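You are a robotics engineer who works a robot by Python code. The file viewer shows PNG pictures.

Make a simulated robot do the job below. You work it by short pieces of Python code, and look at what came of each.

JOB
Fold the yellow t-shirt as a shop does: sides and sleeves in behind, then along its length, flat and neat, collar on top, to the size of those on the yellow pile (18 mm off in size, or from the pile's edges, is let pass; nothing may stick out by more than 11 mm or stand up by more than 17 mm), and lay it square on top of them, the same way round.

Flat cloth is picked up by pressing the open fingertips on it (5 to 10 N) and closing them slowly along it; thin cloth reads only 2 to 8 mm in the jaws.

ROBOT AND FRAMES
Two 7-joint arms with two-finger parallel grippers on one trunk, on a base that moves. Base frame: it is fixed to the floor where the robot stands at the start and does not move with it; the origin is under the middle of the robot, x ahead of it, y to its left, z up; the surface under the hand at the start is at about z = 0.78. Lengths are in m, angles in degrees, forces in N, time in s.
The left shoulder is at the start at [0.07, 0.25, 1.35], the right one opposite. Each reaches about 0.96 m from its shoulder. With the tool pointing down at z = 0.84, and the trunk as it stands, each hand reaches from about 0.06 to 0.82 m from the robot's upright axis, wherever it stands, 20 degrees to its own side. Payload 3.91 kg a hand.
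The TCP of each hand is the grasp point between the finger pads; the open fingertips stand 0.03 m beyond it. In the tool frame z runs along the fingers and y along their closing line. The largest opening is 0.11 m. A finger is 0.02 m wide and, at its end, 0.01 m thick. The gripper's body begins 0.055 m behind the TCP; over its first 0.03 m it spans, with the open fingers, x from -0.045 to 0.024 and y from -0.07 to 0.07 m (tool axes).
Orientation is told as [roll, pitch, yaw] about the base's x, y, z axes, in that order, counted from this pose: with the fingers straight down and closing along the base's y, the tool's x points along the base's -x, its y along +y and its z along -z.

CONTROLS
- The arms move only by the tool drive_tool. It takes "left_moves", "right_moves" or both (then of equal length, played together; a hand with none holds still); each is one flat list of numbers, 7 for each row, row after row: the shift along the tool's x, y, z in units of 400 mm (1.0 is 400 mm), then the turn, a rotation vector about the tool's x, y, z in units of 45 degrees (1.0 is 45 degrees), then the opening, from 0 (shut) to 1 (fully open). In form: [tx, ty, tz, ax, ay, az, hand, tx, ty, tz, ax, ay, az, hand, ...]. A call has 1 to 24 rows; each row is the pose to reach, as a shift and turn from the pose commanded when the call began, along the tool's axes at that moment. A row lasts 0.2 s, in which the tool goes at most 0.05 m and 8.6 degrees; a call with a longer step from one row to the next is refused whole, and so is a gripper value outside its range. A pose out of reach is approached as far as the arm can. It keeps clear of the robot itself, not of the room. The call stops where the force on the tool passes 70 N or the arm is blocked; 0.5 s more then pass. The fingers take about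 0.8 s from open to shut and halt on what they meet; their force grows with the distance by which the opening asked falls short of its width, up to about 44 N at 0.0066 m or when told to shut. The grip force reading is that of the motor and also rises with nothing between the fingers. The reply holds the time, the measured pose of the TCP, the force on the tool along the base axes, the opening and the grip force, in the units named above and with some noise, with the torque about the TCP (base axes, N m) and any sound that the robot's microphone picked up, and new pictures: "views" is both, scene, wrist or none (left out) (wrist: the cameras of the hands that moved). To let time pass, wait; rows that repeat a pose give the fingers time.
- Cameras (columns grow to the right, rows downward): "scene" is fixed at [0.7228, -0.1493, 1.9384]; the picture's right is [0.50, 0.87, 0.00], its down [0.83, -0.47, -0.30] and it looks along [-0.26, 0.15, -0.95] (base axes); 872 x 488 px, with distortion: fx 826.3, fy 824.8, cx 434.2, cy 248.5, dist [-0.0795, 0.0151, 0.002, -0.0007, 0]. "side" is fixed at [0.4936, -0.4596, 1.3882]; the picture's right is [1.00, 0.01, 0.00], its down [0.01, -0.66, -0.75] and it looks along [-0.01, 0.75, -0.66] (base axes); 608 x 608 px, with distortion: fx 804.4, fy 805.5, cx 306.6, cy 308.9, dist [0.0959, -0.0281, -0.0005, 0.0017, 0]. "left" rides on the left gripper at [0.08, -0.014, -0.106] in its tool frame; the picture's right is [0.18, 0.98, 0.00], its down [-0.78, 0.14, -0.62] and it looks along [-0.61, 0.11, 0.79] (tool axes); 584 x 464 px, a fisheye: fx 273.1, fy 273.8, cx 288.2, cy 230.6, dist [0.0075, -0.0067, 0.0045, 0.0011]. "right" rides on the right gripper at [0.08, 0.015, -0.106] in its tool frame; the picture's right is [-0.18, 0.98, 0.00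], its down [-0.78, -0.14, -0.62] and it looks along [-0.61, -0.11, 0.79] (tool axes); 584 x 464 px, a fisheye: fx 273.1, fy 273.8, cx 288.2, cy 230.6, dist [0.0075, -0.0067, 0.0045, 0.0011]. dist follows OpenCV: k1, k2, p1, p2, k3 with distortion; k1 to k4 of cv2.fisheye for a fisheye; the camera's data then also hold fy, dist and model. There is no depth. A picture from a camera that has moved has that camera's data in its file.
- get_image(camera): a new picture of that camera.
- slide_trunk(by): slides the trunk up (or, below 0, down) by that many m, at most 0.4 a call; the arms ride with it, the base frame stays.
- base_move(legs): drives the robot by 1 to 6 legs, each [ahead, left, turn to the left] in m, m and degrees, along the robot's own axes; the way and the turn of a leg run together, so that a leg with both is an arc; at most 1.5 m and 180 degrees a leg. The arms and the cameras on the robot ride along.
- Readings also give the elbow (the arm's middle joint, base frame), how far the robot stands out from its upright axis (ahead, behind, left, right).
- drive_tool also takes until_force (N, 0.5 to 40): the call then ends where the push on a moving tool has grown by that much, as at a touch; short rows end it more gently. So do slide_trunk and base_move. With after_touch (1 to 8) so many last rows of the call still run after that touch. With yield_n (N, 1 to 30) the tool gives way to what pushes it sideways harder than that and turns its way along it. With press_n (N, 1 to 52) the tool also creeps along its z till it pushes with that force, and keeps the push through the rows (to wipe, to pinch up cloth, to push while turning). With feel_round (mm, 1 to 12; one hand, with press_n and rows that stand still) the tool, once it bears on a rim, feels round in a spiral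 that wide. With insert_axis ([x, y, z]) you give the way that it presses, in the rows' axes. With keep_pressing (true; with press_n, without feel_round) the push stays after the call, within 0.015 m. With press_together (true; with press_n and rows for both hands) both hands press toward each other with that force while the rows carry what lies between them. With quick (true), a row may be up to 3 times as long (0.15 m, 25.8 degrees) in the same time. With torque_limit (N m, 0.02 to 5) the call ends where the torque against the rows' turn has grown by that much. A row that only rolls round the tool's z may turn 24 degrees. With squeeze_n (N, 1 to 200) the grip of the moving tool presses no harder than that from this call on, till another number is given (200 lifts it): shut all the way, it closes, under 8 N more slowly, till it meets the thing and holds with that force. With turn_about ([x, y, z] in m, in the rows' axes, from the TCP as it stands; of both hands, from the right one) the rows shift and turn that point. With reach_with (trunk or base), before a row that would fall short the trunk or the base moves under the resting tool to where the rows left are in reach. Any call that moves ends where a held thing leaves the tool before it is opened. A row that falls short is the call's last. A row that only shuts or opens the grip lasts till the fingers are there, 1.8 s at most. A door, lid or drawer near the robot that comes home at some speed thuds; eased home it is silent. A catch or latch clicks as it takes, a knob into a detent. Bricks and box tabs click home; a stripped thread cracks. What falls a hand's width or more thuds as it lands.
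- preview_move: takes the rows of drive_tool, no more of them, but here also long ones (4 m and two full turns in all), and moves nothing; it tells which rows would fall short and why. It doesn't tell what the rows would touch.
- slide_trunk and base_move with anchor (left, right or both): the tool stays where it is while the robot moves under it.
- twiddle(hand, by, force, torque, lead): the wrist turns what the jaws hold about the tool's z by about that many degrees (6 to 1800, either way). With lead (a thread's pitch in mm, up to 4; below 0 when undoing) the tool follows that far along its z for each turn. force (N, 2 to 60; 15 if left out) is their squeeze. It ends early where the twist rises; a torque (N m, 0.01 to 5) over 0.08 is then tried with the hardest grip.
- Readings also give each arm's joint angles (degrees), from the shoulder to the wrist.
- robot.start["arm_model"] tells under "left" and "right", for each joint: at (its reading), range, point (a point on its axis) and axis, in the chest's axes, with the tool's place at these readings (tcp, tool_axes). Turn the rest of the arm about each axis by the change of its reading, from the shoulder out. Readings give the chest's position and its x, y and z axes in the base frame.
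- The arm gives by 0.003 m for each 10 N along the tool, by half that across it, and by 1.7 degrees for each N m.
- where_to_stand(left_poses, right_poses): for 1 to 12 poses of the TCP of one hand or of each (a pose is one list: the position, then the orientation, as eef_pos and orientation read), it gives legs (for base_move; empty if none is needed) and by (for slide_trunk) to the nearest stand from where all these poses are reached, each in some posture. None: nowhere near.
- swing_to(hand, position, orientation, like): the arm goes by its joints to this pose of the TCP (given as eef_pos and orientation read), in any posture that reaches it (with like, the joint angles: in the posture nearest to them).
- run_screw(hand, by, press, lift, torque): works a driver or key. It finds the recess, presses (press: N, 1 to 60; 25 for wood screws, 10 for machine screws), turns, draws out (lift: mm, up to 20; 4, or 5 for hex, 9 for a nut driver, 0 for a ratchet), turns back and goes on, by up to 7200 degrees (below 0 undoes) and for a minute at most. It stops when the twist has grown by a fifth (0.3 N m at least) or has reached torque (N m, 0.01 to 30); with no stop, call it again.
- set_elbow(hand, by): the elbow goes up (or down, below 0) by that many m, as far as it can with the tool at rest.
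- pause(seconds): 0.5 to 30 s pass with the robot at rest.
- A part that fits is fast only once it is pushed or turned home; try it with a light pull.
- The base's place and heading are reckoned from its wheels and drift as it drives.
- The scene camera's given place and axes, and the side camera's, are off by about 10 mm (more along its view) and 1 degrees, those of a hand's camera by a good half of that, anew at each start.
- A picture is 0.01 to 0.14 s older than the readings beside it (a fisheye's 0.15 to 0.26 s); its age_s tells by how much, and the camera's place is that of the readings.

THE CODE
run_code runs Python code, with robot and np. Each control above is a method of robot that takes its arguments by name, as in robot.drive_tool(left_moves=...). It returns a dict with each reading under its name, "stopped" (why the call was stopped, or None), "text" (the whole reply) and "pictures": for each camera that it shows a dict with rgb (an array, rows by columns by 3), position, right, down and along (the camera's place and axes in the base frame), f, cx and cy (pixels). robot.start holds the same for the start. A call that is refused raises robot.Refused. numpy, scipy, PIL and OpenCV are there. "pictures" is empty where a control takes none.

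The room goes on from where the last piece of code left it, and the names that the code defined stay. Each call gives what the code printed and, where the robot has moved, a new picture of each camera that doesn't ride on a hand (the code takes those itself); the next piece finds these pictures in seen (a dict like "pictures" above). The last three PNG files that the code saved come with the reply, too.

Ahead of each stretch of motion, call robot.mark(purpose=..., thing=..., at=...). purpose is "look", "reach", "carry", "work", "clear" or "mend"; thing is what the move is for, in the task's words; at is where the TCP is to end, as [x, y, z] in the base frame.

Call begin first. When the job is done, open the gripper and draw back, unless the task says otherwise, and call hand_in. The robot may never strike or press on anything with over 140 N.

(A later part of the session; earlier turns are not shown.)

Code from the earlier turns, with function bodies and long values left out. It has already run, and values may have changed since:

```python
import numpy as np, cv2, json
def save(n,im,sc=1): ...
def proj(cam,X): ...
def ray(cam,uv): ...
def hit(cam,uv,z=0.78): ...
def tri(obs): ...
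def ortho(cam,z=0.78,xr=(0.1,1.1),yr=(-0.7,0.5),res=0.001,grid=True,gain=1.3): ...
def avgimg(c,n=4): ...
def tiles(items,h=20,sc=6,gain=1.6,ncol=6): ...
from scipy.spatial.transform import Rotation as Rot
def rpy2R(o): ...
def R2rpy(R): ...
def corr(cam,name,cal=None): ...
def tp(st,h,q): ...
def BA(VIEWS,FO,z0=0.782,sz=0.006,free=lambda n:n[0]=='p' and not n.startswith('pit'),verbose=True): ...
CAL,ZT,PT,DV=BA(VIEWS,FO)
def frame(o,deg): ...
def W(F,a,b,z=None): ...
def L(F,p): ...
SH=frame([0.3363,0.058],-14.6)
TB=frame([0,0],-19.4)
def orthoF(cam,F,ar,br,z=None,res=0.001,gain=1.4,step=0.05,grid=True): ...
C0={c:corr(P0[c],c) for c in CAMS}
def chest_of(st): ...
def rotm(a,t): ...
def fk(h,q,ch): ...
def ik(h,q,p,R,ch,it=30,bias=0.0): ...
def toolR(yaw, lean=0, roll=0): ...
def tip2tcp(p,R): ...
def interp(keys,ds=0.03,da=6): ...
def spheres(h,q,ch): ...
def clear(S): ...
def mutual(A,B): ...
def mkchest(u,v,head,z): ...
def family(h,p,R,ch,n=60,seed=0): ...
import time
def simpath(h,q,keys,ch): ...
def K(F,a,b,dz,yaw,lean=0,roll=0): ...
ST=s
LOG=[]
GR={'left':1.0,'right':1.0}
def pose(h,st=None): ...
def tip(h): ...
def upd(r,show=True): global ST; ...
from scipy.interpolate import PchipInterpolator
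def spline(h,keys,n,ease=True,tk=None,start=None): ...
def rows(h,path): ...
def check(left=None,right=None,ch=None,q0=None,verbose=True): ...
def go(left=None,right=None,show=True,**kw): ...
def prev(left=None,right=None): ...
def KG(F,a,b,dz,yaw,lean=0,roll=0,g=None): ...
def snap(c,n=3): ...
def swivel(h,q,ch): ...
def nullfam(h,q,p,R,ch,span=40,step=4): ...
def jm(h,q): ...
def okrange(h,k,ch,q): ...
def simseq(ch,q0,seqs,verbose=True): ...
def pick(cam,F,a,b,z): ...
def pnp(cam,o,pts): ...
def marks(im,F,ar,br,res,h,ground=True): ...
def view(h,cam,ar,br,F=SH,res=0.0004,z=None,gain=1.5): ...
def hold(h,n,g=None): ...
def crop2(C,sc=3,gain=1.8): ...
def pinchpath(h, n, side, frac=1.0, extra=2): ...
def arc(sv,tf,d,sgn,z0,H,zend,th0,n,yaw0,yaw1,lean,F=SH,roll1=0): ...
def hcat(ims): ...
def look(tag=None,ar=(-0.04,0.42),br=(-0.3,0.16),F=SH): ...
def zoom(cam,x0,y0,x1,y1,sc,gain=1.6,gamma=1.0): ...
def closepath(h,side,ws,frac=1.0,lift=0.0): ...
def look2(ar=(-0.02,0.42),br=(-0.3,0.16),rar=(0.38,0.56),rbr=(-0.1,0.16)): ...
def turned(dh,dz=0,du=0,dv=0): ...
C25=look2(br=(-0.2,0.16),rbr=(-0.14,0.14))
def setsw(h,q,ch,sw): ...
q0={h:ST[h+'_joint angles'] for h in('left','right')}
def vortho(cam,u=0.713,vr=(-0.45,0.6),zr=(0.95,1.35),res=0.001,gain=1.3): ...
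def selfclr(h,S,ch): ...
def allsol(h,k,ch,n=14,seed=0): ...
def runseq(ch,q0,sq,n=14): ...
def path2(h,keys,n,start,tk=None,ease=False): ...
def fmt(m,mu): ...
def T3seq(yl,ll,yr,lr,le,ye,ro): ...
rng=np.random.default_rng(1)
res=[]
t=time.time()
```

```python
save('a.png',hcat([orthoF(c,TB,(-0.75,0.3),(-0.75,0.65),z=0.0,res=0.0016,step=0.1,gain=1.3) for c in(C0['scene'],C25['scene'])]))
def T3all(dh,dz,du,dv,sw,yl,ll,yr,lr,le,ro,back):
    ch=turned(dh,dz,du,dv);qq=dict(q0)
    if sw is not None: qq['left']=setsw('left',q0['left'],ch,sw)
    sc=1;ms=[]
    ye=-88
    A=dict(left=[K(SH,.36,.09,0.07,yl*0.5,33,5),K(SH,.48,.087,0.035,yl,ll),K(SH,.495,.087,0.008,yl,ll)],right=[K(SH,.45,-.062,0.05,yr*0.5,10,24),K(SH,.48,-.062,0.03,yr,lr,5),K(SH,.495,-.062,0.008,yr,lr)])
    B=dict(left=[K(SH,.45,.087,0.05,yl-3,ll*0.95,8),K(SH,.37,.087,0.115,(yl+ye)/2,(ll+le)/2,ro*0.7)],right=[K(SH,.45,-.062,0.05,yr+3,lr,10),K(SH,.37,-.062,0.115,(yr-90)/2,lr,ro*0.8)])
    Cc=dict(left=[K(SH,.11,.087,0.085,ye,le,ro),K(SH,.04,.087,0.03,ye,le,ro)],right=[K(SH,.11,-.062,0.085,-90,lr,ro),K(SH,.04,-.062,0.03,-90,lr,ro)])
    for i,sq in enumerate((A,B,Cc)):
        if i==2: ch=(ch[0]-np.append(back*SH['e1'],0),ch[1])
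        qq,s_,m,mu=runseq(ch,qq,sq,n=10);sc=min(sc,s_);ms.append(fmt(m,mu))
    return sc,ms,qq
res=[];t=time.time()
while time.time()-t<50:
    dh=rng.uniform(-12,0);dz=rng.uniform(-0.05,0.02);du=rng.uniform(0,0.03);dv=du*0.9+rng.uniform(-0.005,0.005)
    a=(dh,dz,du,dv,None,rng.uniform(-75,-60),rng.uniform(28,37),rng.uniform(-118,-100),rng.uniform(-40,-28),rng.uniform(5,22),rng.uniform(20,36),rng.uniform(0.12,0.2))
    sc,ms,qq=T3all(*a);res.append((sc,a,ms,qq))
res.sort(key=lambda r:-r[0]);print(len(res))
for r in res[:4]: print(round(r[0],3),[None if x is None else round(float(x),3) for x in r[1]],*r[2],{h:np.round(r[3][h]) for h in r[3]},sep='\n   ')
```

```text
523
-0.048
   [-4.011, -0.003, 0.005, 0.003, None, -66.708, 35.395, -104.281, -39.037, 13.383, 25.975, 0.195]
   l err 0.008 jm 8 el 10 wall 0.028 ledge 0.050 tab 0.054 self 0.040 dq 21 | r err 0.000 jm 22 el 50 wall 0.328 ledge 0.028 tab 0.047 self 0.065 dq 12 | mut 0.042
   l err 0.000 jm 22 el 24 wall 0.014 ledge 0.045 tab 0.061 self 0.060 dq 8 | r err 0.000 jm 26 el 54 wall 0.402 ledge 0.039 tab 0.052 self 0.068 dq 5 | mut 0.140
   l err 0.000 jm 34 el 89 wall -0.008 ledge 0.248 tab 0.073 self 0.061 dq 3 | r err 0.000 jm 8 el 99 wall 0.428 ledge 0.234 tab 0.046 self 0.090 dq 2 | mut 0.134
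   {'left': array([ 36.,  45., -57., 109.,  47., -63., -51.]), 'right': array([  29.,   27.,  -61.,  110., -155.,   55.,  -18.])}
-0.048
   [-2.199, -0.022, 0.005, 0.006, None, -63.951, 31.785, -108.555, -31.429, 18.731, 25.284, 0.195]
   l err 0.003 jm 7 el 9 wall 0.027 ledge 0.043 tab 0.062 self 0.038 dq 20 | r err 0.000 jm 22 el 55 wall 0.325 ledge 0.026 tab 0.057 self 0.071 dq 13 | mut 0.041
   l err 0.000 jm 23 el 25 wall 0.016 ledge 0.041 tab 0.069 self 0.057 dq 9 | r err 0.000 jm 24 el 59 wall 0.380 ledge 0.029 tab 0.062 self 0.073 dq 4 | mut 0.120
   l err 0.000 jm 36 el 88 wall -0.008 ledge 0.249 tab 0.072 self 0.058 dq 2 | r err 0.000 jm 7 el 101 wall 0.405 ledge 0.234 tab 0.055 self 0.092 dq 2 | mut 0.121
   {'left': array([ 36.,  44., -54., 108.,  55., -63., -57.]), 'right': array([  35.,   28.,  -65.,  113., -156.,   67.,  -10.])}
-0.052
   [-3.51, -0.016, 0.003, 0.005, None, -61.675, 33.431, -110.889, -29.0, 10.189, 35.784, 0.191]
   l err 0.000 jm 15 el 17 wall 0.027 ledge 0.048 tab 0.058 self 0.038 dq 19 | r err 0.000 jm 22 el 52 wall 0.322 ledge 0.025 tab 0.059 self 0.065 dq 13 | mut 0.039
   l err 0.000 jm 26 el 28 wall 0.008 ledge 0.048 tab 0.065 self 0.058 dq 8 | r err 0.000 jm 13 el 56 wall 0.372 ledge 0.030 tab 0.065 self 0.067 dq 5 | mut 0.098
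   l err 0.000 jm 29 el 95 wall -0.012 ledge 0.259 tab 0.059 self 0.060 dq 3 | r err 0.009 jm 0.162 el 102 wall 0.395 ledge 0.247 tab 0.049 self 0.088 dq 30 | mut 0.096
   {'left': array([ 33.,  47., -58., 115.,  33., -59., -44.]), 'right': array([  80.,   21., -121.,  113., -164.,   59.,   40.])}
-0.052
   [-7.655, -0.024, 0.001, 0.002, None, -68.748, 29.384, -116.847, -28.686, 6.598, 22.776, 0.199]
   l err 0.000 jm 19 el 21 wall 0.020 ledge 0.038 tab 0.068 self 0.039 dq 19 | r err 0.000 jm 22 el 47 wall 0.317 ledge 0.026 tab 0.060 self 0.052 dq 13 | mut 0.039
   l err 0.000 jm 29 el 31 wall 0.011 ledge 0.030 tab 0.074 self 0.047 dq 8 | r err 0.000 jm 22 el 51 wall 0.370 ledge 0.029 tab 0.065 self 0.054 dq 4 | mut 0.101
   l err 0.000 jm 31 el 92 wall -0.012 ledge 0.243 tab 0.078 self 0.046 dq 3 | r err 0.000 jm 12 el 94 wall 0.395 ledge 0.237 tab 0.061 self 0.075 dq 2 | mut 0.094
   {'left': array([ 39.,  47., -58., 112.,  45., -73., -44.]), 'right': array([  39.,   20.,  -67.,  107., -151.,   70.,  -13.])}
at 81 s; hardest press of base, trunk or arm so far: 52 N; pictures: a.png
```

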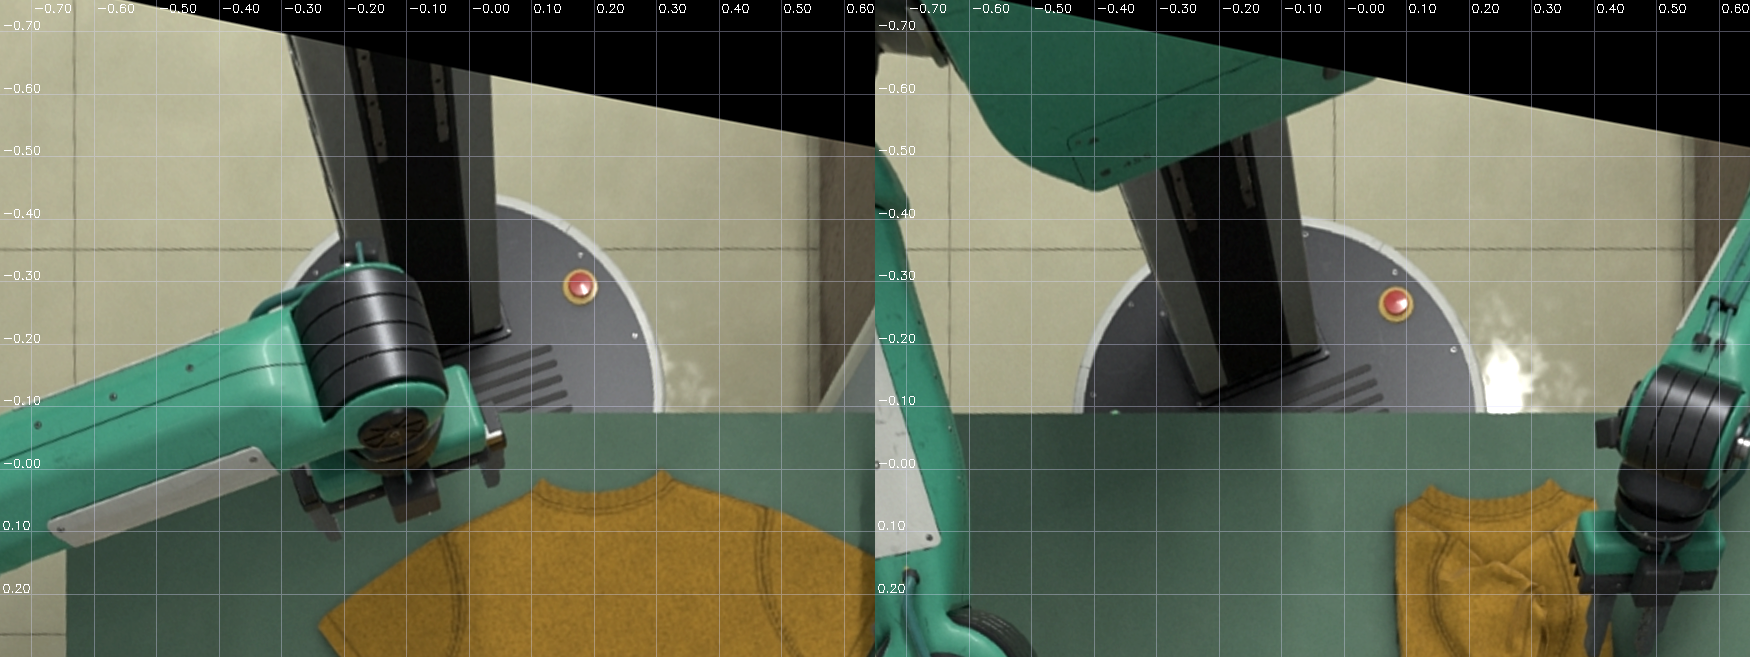

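```python
res=[];t=time.time()
while time.time()-t<50:
    dh=rng.uniform(-10,-2);dz=rng.choice([0,0,-0.03]);du=rng.uniform(0,0.03);dv=du*0.9+rng.uniform(-0.005,0.005)
    a=(dh,dz,du,dv,rng.uniform(15,30),rng.uniform(-72,-60),rng.uniform(28,37),rng.uniform(-118,-100),rng.uniform(-40,-28),rng.uniform(5,22),rng.uniform(20,34),rng.uniform(0.14,0.22))
    sc,ms,qq=T3all(*a);res.append((sc,a,ms,qq))
res.sort(key=lambda r:-r[0]);print(len(res))
for r in res[:5]: print(round(r[0],3),[None if x is None else round(float(x),3) for x in r[1]],*r[2],{h:np.round(r[3][h]) for h in r[3]},sep='\n   ')
```

```text
339
0.005
   [-2.457, 0.0, 0.016, 0.015, 22.394, -60.084, 31.891, -100.539, -38.64, 18.158, 24.229, 0.214]
   l err 0.000 jm 23 el 25 wall 0.100 ledge 0.046 tab 0.062 self 0.015 dq 18 | r err 0.000 jm 22 el 55 wall 0.331 ledge 0.027 tab 0.048 self 0.074 dq 12 | mut 0.041
   l err 0.000 jm 27 el 33 wall 0.057 ledge 0.044 tab 0.069 self 0.049 dq 7 | r err 0.000 jm 29 el 59 wall 0.401 ledge 0.034 tab 0.053 self 0.076 dq 4 | mut 0.139
   l err 0.000 jm 32 el 89 wall 0.046 ledge 0.261 tab 0.074 self 0.051 dq 2 | r err 0.000 jm 11 el 101 wall 0.429 ledge 0.243 tab 0.048 self 0.097 dq 2 | mut 0.140
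   {'left': array([ 25.,  33., -39., 105.,  48., -73., -66.]), 'right': array([  29.,   30.,  -60.,  110., -152.,   55.,  -18.])}
0.003
   [-6.693, -0.03, 0.005, -0.0, 23.232, -63.307, 36.888, -106.019, -34.375, 7.881, 26.032, 0.22]
   l err 0.000 jm 26 el 31 wall 0.083 ledge 0.054 tab 0.049 self 0.013 dq 17 | r err 0.000 jm 23 el 48 wall 0.327 ledge 0.027 tab 0.053 self 0.058 dq 11 | mut 0.039
   l err 0.000 jm 28 el 37 wall 0.059 ledge 0.050 tab 0.056 self 0.044 dq 6 | r err 0.000 jm 25 el 53 wall 0.389 ledge 0.032 tab 0.058 self 0.060 dq 4 | mut 0.122
   l err 0.000 jm 28 el 92 wall 0.046 ledge 0.264 tab 0.074 self 0.045 dq 2 | r err 0.000 jm 11 el 96 wall 0.415 ledge 0.251 tab 0.051 self 0.081 dq 2 | mut 0.111
   {'left': array([ 26.,  37., -38., 111.,  38., -79., -57.]), 'right': array([  37.,   23.,  -63.,  107., -152.,   63.,  -18.])}
0.001
   [-7.376, 0.0, 0.013, 0.015, 19.73, -68.952, 35.534, -113.9, -32.649, 20.639, 22.423, 0.218]
   l err 0.000 jm 23 el 25 wall 0.080 ledge 0.050 tab 0.052 self 0.011 dq 19 | r err 0.000 jm 21 el 52 wall 0.320 ledge 0.030 tab 0.055 self 0.057 dq 13 | mut 0.039
   l err 0.000 jm 29 el 33 wall 0.059 ledge 0.043 tab 0.059 self 0.052 dq 7 | r err 0.000 jm 22 el 56 wall 0.382 ledge 0.034 tab 0.061 self 0.059 dq 4 | mut 0.132
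   l err 0.000 jm 30 el 90 wall 0.052 ledge 0.260 tab 0.075 self 0.054 dq 2 | r err 0.000 jm 13 el 96 wall 0.408 ledge 0.249 tab 0.057 self 0.080 dq 2 | mut 0.131
   {'left': array([ 19.,  35., -29., 106.,  50., -75., -69.]), 'right': array([  35.,   23.,  -64.,  105., -150.,   62.,  -18.])}
0.001
   [-6.572, -0.03, 0.004, 0.004, 20.24, -65.858, 32.849, -106.164, -33.157, 16.383, 24.274, 0.202]
   l err 0.000 jm 25 el 27 wall 0.091 ledge 0.044 tab 0.052 self 0.011 dq 18 | r err 0.000 jm 23 el 48 wall 0.327 ledge 0.027 tab 0.055 self 0.059 dq 11 | mut 0.040
   l err 0.000 jm 27 el 35 wall 0.063 ledge 0.041 tab 0.066 self 0.045 dq 7 | r err 0.000 jm 26 el 53 wall 0.385 ledge 0.029 tab 0.060 self 0.061 dq 4 | mut 0.126
   l err 0.000 jm 27 el 92 wall 0.046 ledge 0.251 tab 0.074 self 0.047 dq 2 | r err 0.000 jm 11 el 97 wall 0.411 ledge 0.237 tab 0.055 self 0.082 dq 2 | mut 0.124
   {'left': array([ 21.,  37., -31., 111.,  47., -78., -64.]), 'right': array([  36.,   23.,  -64.,  109., -152.,   65.,  -15.])}
0.001
   [-7.9, 0.0, 0.011, 0.005, 21.33, -64.834, 35.536, -113.35, -35.867, 11.808, 21.797, 0.2]
   l err 0.000 jm 26 el 30 wall 0.085 ledge 0.051 tab 0.052 self 0.013 dq 18 | r err 0.000 jm 21 el 50 wall 0.321 ledge 0.031 tab 0.051 self 0.054 dq 12 | mut 0.038
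   l err 0.000 jm 28 el 37 wall 0.059 ledge 0.045 tab 0.059 self 0.046 dq 6 | r err 0.000 jm 24 el 54 wall 0.391 ledge 0.039 tab 0.057 self 0.056 dq 4 | mut 0.129
   l err 0.000 jm 28 el 92 wall 0.041 ledge 0.246 tab 0.079 self 0.047 dq 2 | r err 0.000 jm 13 el 95 wall 0.417 ledge 0.236 tab 0.054 self 0.078 dq 2 | mut 0.123
   {'left': array([ 20.,  38., -35., 111.,  43., -78., -60.]), 'right': array([  33.,   22.,  -64.,  106., -150.,   60.,  -19.])}
at 81 s; hardest press of base, trunk or arm so far: 52 N; pictures: none, as the robot has not moved
```

```python
robot.mark(purpose='reach',thing='both hem corners of the yellow t-shirt',at=list(map(float,K(SH,.495,.087,0.01,-64,35)[0])))
def leg(du,dv,dh):
    d=du*TB['e1']+dv*TB['e2'];a=np.radians(ST['robot x, y, heading'][2]+dh/2)
    return [float(d[0]*np.cos(a)+d[1]*np.sin(a)),float(-d[0]*np.sin(a)+d[1]*np.cos(a)),float(dh)]
upd(robot.base_move(legs=[leg(0.014,0.008,-7)]))
print(ST['robot x, y, heading'],L(TB,ST['robot x, y, heading']))
ch=chest_of(ST);qq=setsw('left',ST['left_joint angles'],ch,24);dz=fk('left',qq,ch)[2][3][2]-ST['left_elbow'][2];print(np.round(qq),dz,selfclr('left',spheres('left',qq,ch),ch))
upd(robot.set_elbow(hand='left',by=float(dz)))
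print(swivel('left',ST['left_joint angles'],chest_of(ST)))
def sp2(h,keys,n,tk=None,start=None,ease=True):
    st=(*pose(h),GR[h]*0.11) if start is None else start
    P_=path2(h,keys,n,st[:2],tk,ease);gs=[st[2]]
    for k in keys: gs.append(gs[-1] if len(k)<3 or k[2] is None else k[2])
    tk_=np.linspace(0,1,len(gs)) if tk is None else tk;t=np.arange(1,n+1)/n
    if ease:t=0.45*t+0.55*(3*t**2-2*t**3)
    return [(p,R,float(g)) for (p,R),g in zip(P_,np.interp(t,tk_,gs))]
def check2(left=None,right=None):
    check(left,right);ch=chest_of(ST)
    for h,pth in(('left',left),('right',right)):
        if pth is None: continue
        Q,E=simpath(h,ST[h+'_joint angles'],[k[:2] for k in pth],ch)
        print('  ',h,'jm %d'%min(jm(h,q) for q in Q),'el %d'%Q[:,3].min(),'self %.3f'%min(selfclr(h,spheres(h,q,ch),ch) for q in Q),'dq %d'%np.abs(np.diff(Q,axis=0)).max() if len(Q)>1 else '')
pl=sp2('left',[KG(SH,.34,.085,0.075,-32,33,5),KG(SH,.485,.087,0.04,-64,35,0,g=0.04)],21)
pr=sp2('right',[KG(SH,.46,-.075,0.055,-54,10,26),KG(SH,.485,-.062,0.036,-108,-35,2,g=0.04)],21)
check2(pl,pr);prev(pl,pr)
```

```text
t 82.5 stopped None chest [0.0279, -0.0769, 1.2333]
  left tip SH [0.2512 0.0435] dz 0.1009 [-9.5, -31.8, -16.9] F [0.3, 0.2, 0.0] w 0.035 0.1 q [23.3, 35.5, -36.3, 120.5, 35.0, -81.1, 33.3] clr [0.032 0.21  0.126]
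  right tip SH [ 0.4994 -0.1402] dz 0.0609 [0.3, -35.2, -22.1] F [-0.1, -0.3, -1.3] w 0.0352 0.1 q [70.0, 14.6, -90.9, 71.3, -142.7, 72.3, -94.1] clr [0.401 0.031 0.109]
  mutual 0.141
   ['hardest press of base, trunk or arm so far: 52 N', 'stops so far: 1']
[0.0258, -0.0794, -4.1] [ 0.05070874 -0.06632212]
[ 14.  19. -20. 121.  26. -91.  16.] -0.0660340833456019 0.015400329111841998
t 83.5 stopped None chest [0.0285, -0.0787, 1.2336]
  left tip SH [0.2525 0.0423] dz 0.1007 [-9.5, -31.7, -16.8] F [0.3, 0.1, -0.1] w 0.035 0.0 q [14.2, 20.6, -20.7, 120.4, 27.2, -90.5, 17.8] clr [0.128 0.209 0.087]
  right tip SH [ 0.5005 -0.1413] dz 0.0600 [0.3, -35.1, -22.1] F [0.4, -0.1, -1.6] w 0.0352 0.0 q [70.0, 14.5, -91.0, 71.1, -142.7, 72.3, -94.2] clr [0.402 0.031 0.108]
  mutual 0.141
   ['hardest press of base, trunk or arm so far: 52 N', 'stops so far: 1']
26.383072528298904
left step 0.017 3.9 err 0.000 wall/ledge/table [0.077 0.047 0.086] q [ 53.  13. -30.  43.  64. -76. -69.]
right step 0.009 7.7 err 0.000 wall/ledge/table [0.338 0.02  0.079] q [  52.    9.  -51.   58. -122.   60.  -32.]
mutual 0.064
   left jm 25 el 43 self 0.017 dq 6
   right jm 21 el 57 self 0.062 dq 4
every row is in reach
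at 84 s; hardest press of base, trunk or arm so far: 52 N; pictures: scene, side
```

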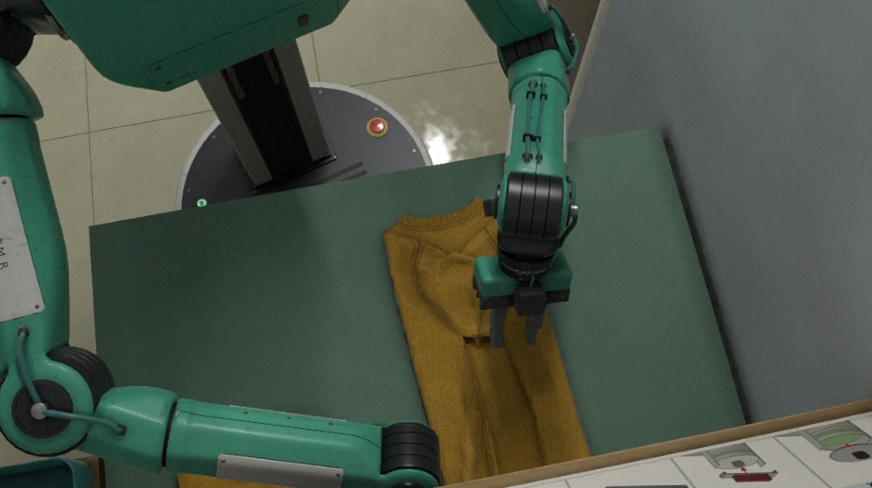

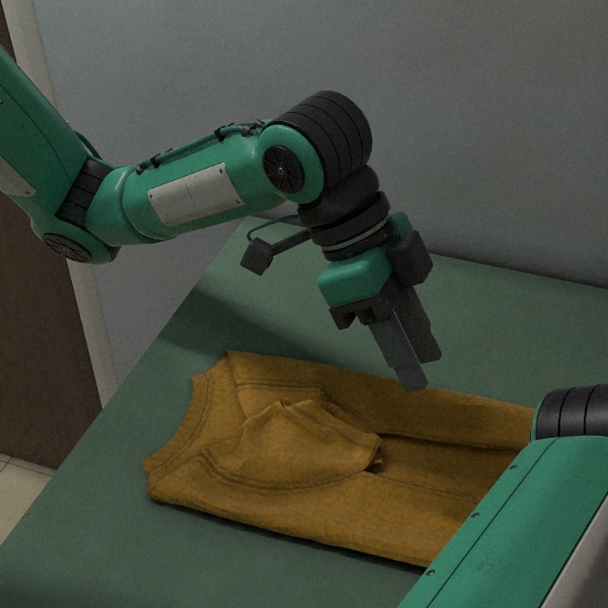

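```python
go(pl,pr)
time.sleep(0.4)
C26={c:snap(c,4) for c in['left','right']}
save('a.png',hcat([view('left',C26['left'],(0.42,0.58),(-0.02,0.16),z=ZT+0.005,res=0.00022,gain=1.7),view('right',C26['right'],(0.42,0.58),(-0.14,0.04),z=ZT+0.005,res=0.00022,gain=2)]))
save('b.png',np.clip(np.hstack([C26['left']['rgb'],C26['right']['rgb']])*1.7,0,255).astype(np.uint8),1.5)
```

```text
t 89.0 stopped None chest [0.03, -0.0783, 1.2333]
  left tip SH [0.4847 0.0876] dz 0.0402 [0.2, -34.8, -78.9] F [0.0, 0.3, 0.2] w 0.0409 0.1 q [52.3, 13.9, -30.3, 46.0, 63.5, -76.4, -67.6] clr [0.089 0.045 0.089]
  right tip SH [ 0.4849 -0.0613] dz 0.0363 [2.7, 34.8, -121.2] F [0.1, -0.5, -0.2] w 0.0385 0.1 q [51.5, 9.8, -51.8, 60.0, -122.7, 60.0, -29.9] clr [0.391 0.049 0.083]
  mutual 0.154
   ["left joints allow a turn about the tool's z of: [100.0, -250.0]", "right joints allow a turn about the tool's z of: [220.0, -140.0]", 'hardest press of base, trunk or arm so far: 52 N', 'stops so far: 1']
at 89 s; hardest press of base, trunk or arm so far: 52 N; pictures: scene, side, a.png, b.png
```

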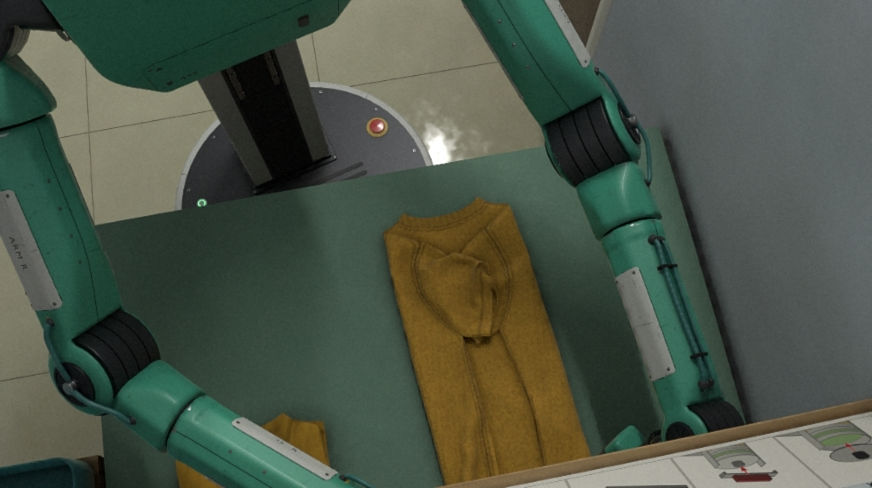

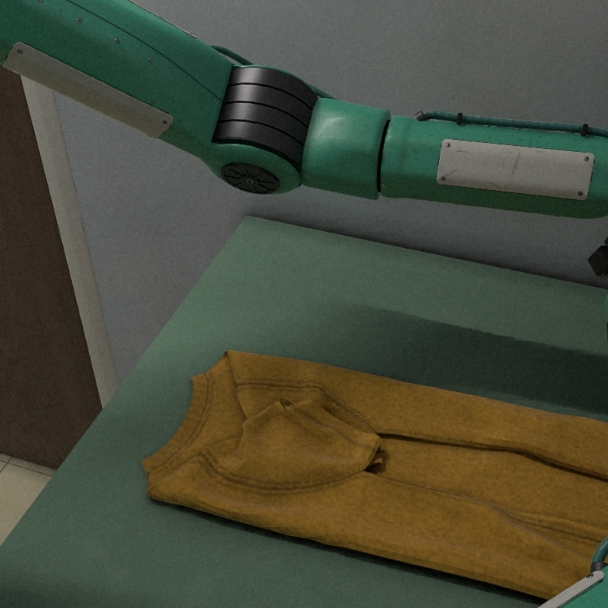

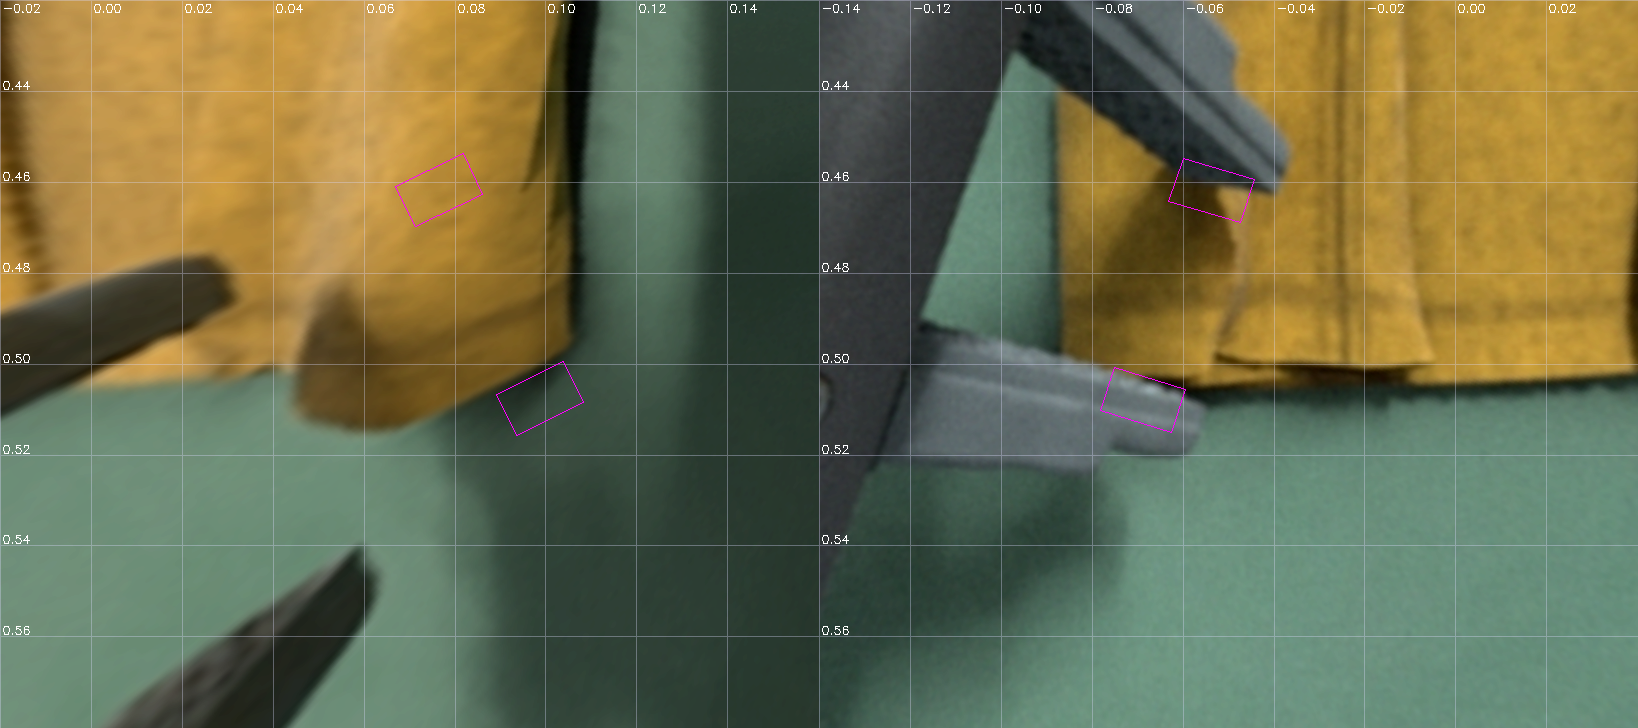

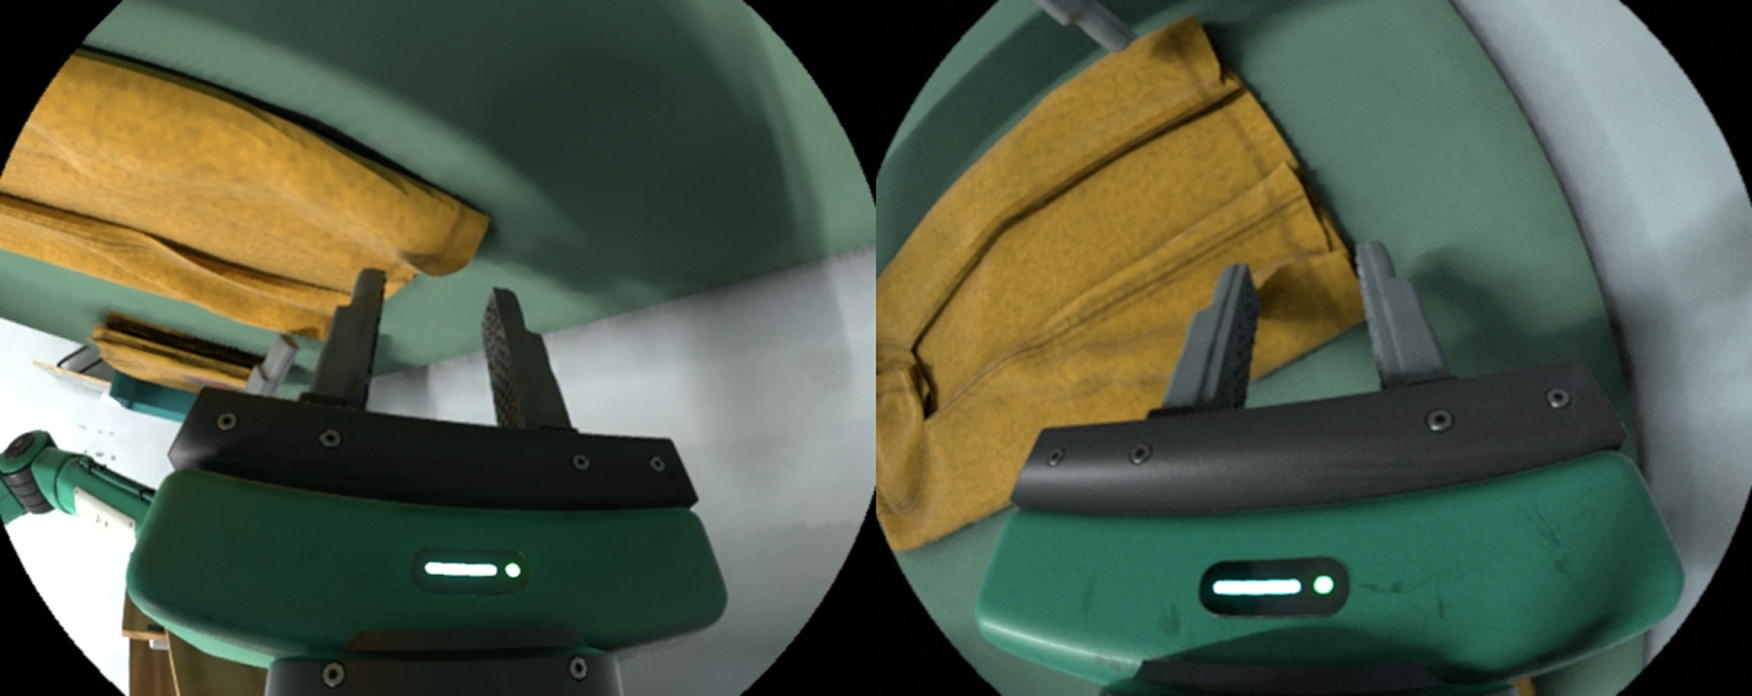

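```python
pl=sp2('left',[KG(SH,.491,.080,0.016,-63,36,-5,g=0.038)],4)
pr=sp2('right',[KG(SH,.492,-.058,0.016,-108,-35,-5,g=0.038)],4)
check2(pl,pr)
go(pl,pr,show=False)
go(hold('left',5),hold('right',5),press_n=6)
time.sleep(0.3);Ca={c:snap(c,2) for c in['left','right']}
save('a.png',crop2(Ca,3,1.8))
```

```text
left step 0.008 1.6 err 0.000 wall/ledge/table [0.085 0.054 0.06 ] q [ 57.   9. -29.  30.  66. -75. -73.]
right step 0.007 2.2 err 0.000 wall/ledge/table [0.39  0.055 0.057] q [  53.    6.  -49.   47. -115.   61.  -38.]
mutual 0.150
   left jm 27 el 29 self 0.067 dq 4
   right jm 28 el 46 self 0.056 dq 3
t 91.7 stopped None chest [0.0292, -0.0785, 1.2334]
  left tip SH [0.493  0.0741] dz 0.0071 [-6.2, -36.1, -73.7] F [-0.2, 1.5, 3.0] w 0.0378 0.1 q [56.3, 8.8, -29.1, 30.3, 65.3, -74.2, -72.9] clr [0.091 0.078 0.054]
  right tip SH [ 0.4925 -0.0558] dz 0.0122 [-6.1, 35.2, -126.1] F [-0.6, -1.5, 3.5] w 0.0383 0.0 q [53.1, 5.7, -49.2, 47.6, -114.8, 60.4, -38.0] clr [0.391 0.066 0.056]
  mutual 0.142
   ['left_mean force: [-0.02, 0.55, 0.99]', 'right_mean force: [-0.01, -1.29, 2.04]', "left joints allow a turn about the tool's z of: [100.0, -250.0]", "right joints allow a turn about the tool's z of: [220.0, -130.0]", 'hardest press of base, trunk or arm so far: 52 N', 'stops so far: 1']
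at 92 s; hardest press of base, trunk or arm so far: 52 N; pictures: scene, side, a.png
```

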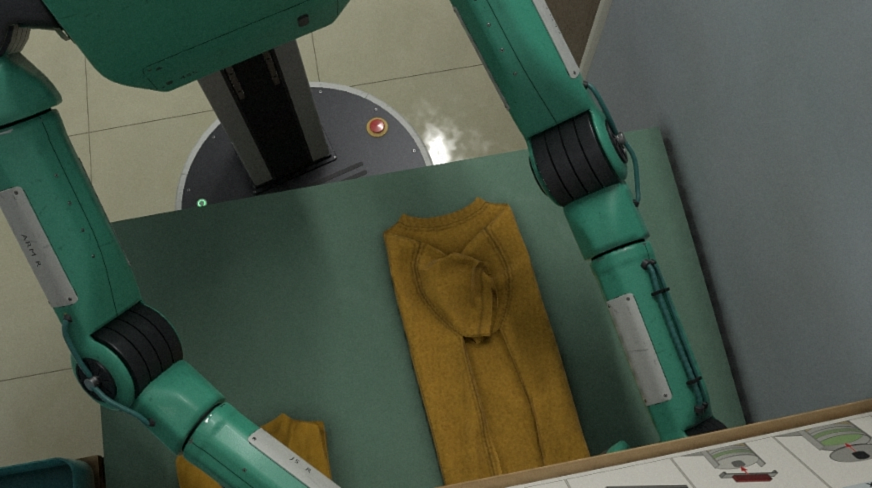

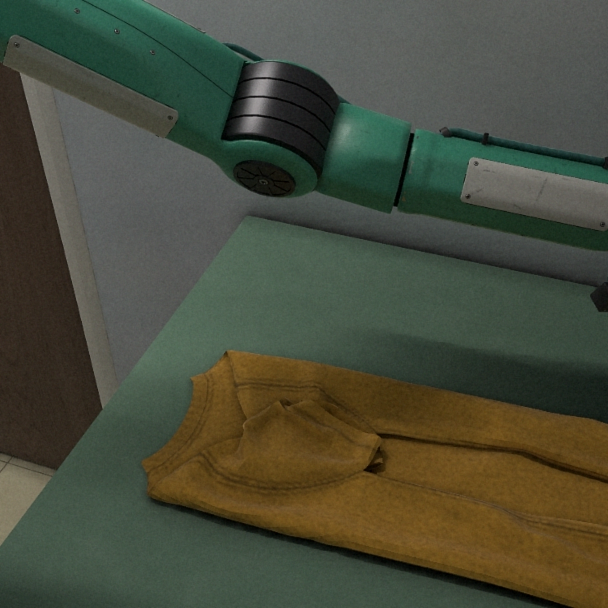

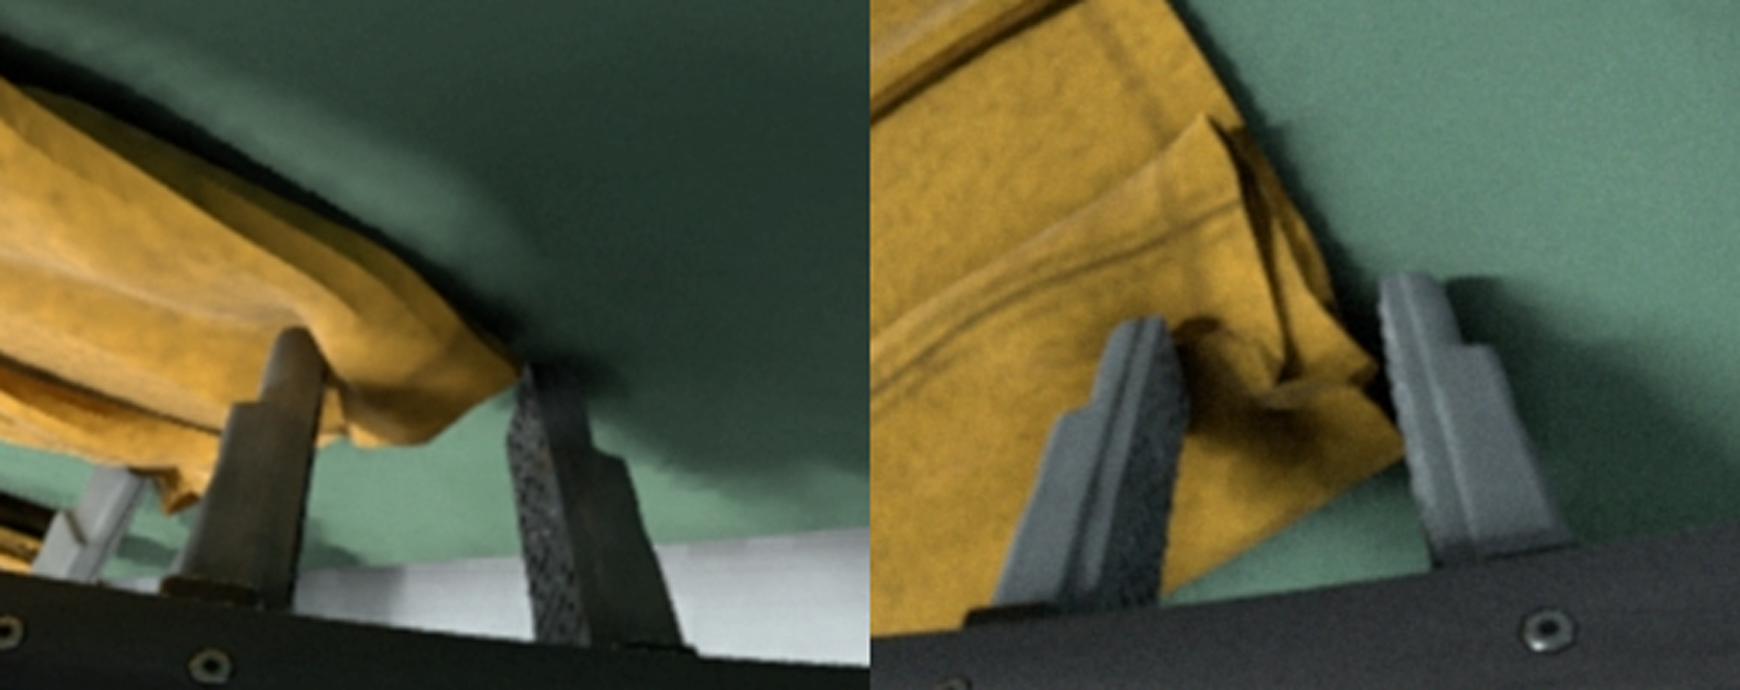

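```python
ws=[0.034,0.030,0.026,0.022,0.018,0.013,0.013,0,0,0]
go(closepath('left',-1,ws,0.95),closepath('right',-1,ws,0.95),press_n=6)
gl=L(SH,tip('left'));gr=L(SH,tip('right'));print(gl,gr)
time.sleep(0.3);Ca={c:snap(c,2) for c in['left','right']}
robot.mark(purpose='work',thing='fold the hem up to the collar',at=list(map(float,K(SH,.05,gl[1],0.03,-88,15,24)[0])))
pl=sp2('left',[KG(SH,gl[0]-0.03,gl[1],0.05,-67,34,8,g=0)],5)
pr=sp2('right',[KG(SH,gr[0]-0.03,gr[1],0.05,-105,-35,10,g=0)],5)
check2(pl,pr);go(pl,pr)
time.sleep(0.3);Cb={c:snap(c,3) for c in['left','right']}
save('a.png',crop2(Ca,3,1.8))
save('b.png',np.clip(np.hstack([Cb['left']['rgb'],Cb['right']['rgb']])*1.7,0,255).astype(np.uint8),1.5)
```

```text
t 94.5 stopped None chest [0.0292, -0.0787, 1.2334]
  left tip SH [0.4804 0.0642] dz 0.0082 [-6.3, -36.2, -74.0] F [2.4, 0.1, 6.5] w 0.0042 43.8 q [52.7, 10.3, -29.3, 38.2, 64.7, -75.5, -69.0] clr [0.102 0.082 0.054]
  right tip SH [ 0.4784 -0.0485] dz 0.0132 [-6.4, 35.4, -126.2] F [2.9, -1.6, 6.0] w 0.004 43.5 q [51.8, 6.3, -50.0, 51.3, -115.8, 60.4, -35.1] clr [0.385 0.069 0.056]
  mutual 0.124
   ['left_mean force: [2.97, -0.06, 6.11]', 'right_mean force: [2.9, -1.88, 6.05]', "left joints allow a turn about the tool's z of: [100.0, -250.0]", "right joints allow a turn about the tool's z of: [220.0, -140.0]", 'hardest press of base, trunk or arm so far: 52 N', 'stops so far: 1']
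[0.48041105 0.06423475] [ 0.47836655 -0.04847233]
left step 0.014 3.5 err 0.000 wall/ledge/table [0.104 0.05  0.058] q [ 44.  18. -31.  64.  59. -74. -63.]
right step 0.013 3.9 err 0.000 wall/ledge/table [0.377 0.043 0.06 ] q [  49.   12.  -56.   71. -131.   59.  -24.]
mutual 0.112
   left jm 34 el 41 self 0.064 dq 7
   right jm 29 el 53 self 0.058 dq 5
t 96.6 stopped None chest [0.0298, -0.0783, 1.2333]
  left tip SH [0.4496 0.0644] dz 0.0461 [9.1, -33.3, -86.6] F [0.2, -0.2, -0.1] w 0.0042 44.2 q [43.9, 17.9, -31.3, 65.4, 59.1, -74.8, -62.3] clr [0.103 0.052 0.096]
  right tip SH [ 0.4472 -0.048 ] dz 0.0463 [11.9, 33.9, -112.6] F [-0.2, -0.4, -0.6] w 0.004 44.2 q [49.3, 12.6, -56.3, 72.0, -130.8, 59.4, -23.8] clr [0.376 0.042 0.088]
  mutual 0.110
   ["left joints allow a turn about the tool's z of: [110.0, -260.0]", "right joints allow a turn about the tool's z of: [220.0, -160.0]", 'hardest press of base, trunk or arm so far: 52 N', 'stops so far: 1']
at 97 s; hardest press of base, trunk or arm so far: 52 N; pictures: scene, side, a.png, b.png
```

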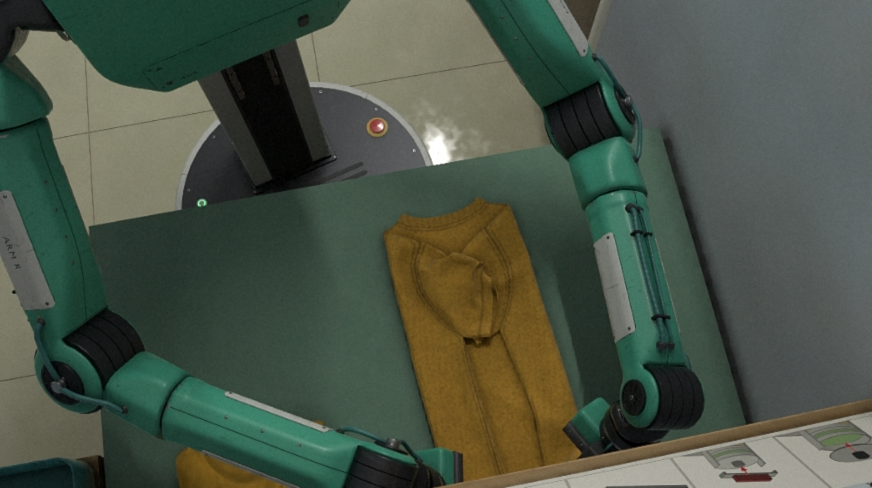

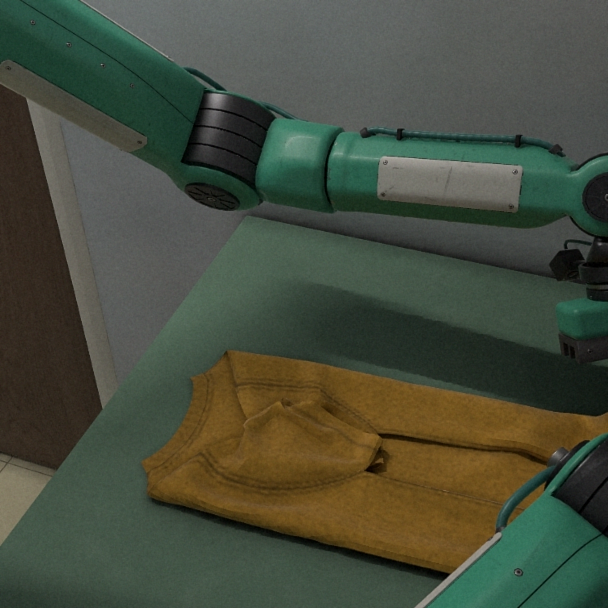

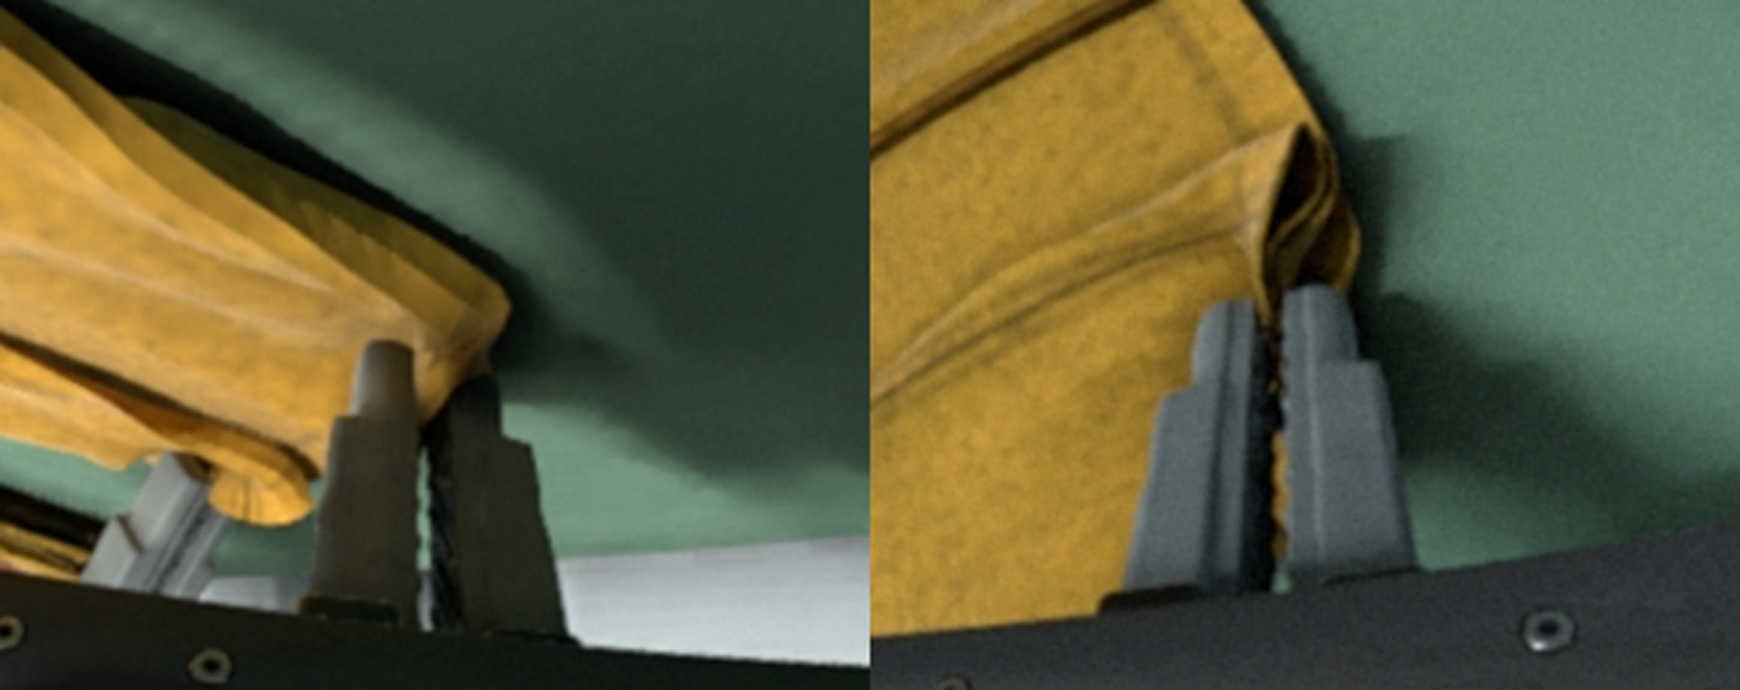

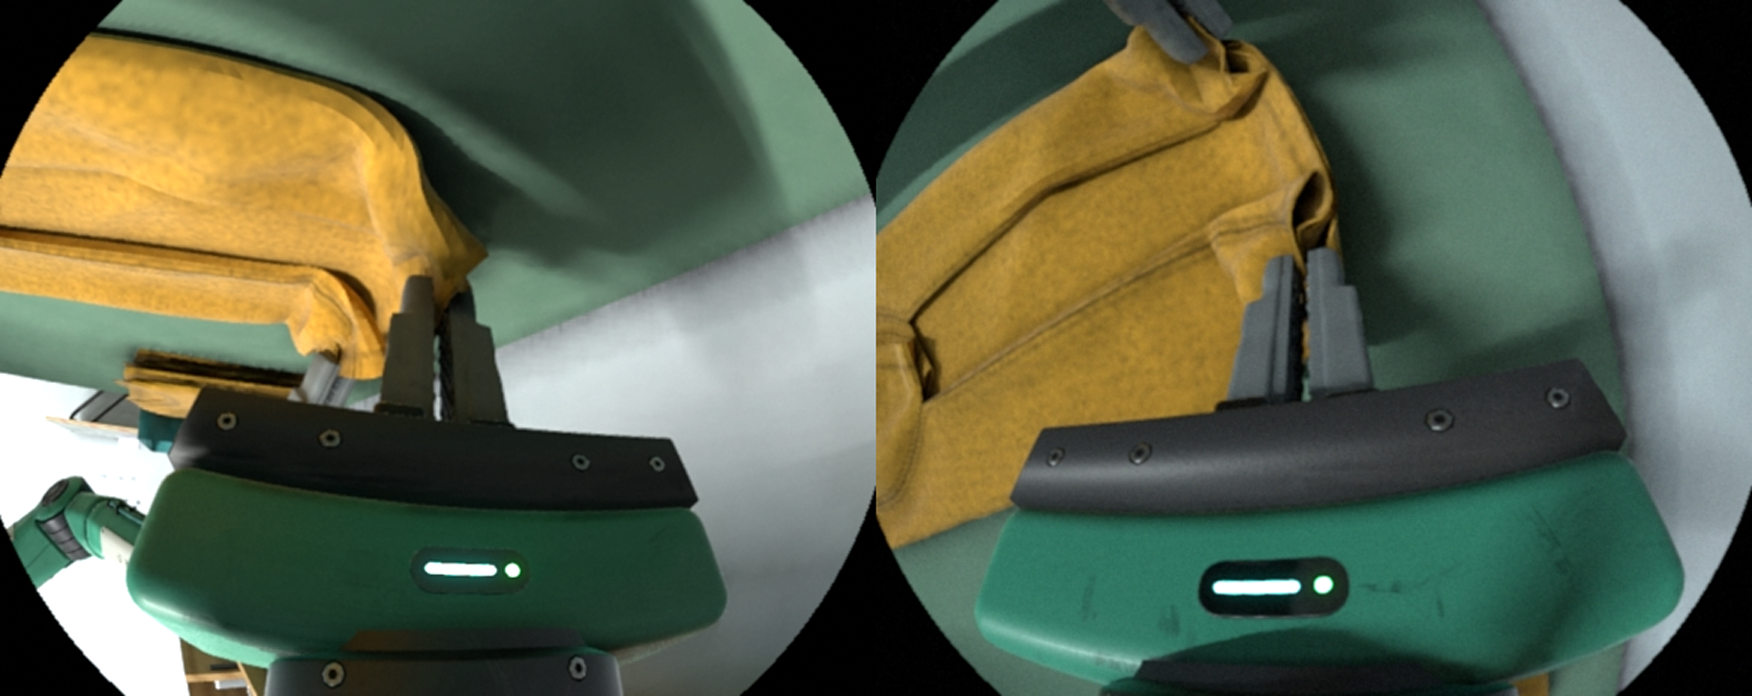

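```python
tL,tR=0.068,-0.051
pl=sp2('left',[KG(SH,.365,tL,0.12,-76,26,17,g=0)],5)
pr=sp2('right',[KG(SH,.365,tR,0.12,-99,-35,20,g=0)],5)
check2(pl,pr);go(pl,pr)
d=-0.215*SH['e1']
upd(robot.base_move(legs=[leg(d@TB['e1'],d@TB['e2'],0)]))
print(ST['robot x, y, heading'])
pl=sp2('left',[KG(SH,.105,tL,0.09,-84,20,22,g=0),KG(SH,.062,tL,0.042,-88,17,26,g=0)],7)
pr=sp2('right',[KG(SH,.105,tR,0.09,-93,-35,23,g=0),KG(SH,.062,tR,0.044,-90,-35,26,g=0)],7)
check2(pl,pr)
C27=look(ar=(-0.04,0.36),br=(-0.2,0.2))
```

```text
left step 0.029 3.6 err 0.000 wall/ledge/table [0.051 0.049 0.106] q [ 39.  28. -33.  93.  55. -83. -56.]
right step 0.028 3.0 err 0.000 wall/ledge/table [0.376 0.036 0.093] q [  48.   19.  -59.   96. -141.   67.  -15.]
mutual 0.104
   left jm 32 el 68 self 0.047 dq 7
   right jm 23 el 75 self 0.069 dq 6
t 98.1 stopped None chest [0.0289, -0.0781, 1.2333]
  left tip SH [0.3642 0.0683] dz 0.1198 [18.8, -24.9, -98.3] F [0.3, -0.3, 0.1] w 0.004 44.4 q [38.2, 28.5, -32.7, 94.4, 55.4, -82.7, -55.4] clr [0.049 0.075 0.123]
  right tip SH [ 0.3647 -0.051 ] dz 0.1204 [24.2, 32.5, -100.0] F [0.5, -0.2, -0.8] w 0.004 44.2 q [47.7, 19.2, -59.5, 97.1, -141.1, 67.0, -14.7] clr [0.386 0.069 0.142]
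  mutual 0.103
   ["left joints allow a turn about the tool's z of: [120.0, -230.0]", "right joints allow a turn about the tool's z of: [220.0, -250.0]", 'hardest press of base, trunk or arm so far: 52 N', 'stops so far: 1']
t 100.4 stopped None chest [-0.1863, -0.0216, 1.2333]
  left tip SH [0.1415 0.0667] dz 0.1193 [19.1, -24.7, -99.0] F [0.0, 0.0, -0.3] w 0.004 43.5 q [38.2, 28.6, -32.8, 94.5, 55.3, -82.5, -55.8] clr [0.067 0.265 0.17 ]
  right tip SH [ 0.1427 -0.052 ] dz 0.1197 [24.1, 32.5, -100.1] F [-0.3, -0.7, -0.9] w 0.004 44.4 q [47.7, 19.2, -59.5, 97.0, -141.0, 67.0, -14.7] clr [0.406 0.253 0.142]
  mutual 0.103
   ['hardest press of base, trunk or arm so far: 52 N', 'stops so far: 1']
[-0.1879, -0.0215, -4.3]
left step 0.022 3.2 err 0.000 wall/ledge/table [0.047 0.27  0.084] q [ 25.  36. -37. 106.  46. -72. -62.]
right step 0.021 2.3 err 0.000 wall/ledge/table [0.406 0.257 0.064] q [  39.   22.  -66.  103. -151.   58.  -18.]
mutual 0.103
   left jm 32 el 94 self 0.049 dq 2
   right jm 13 el 96 self 0.080 dq 2
at 100 s; hardest press of base, trunk or arm so far: 52 N; pictures: scene, side, b.png, a.png
```

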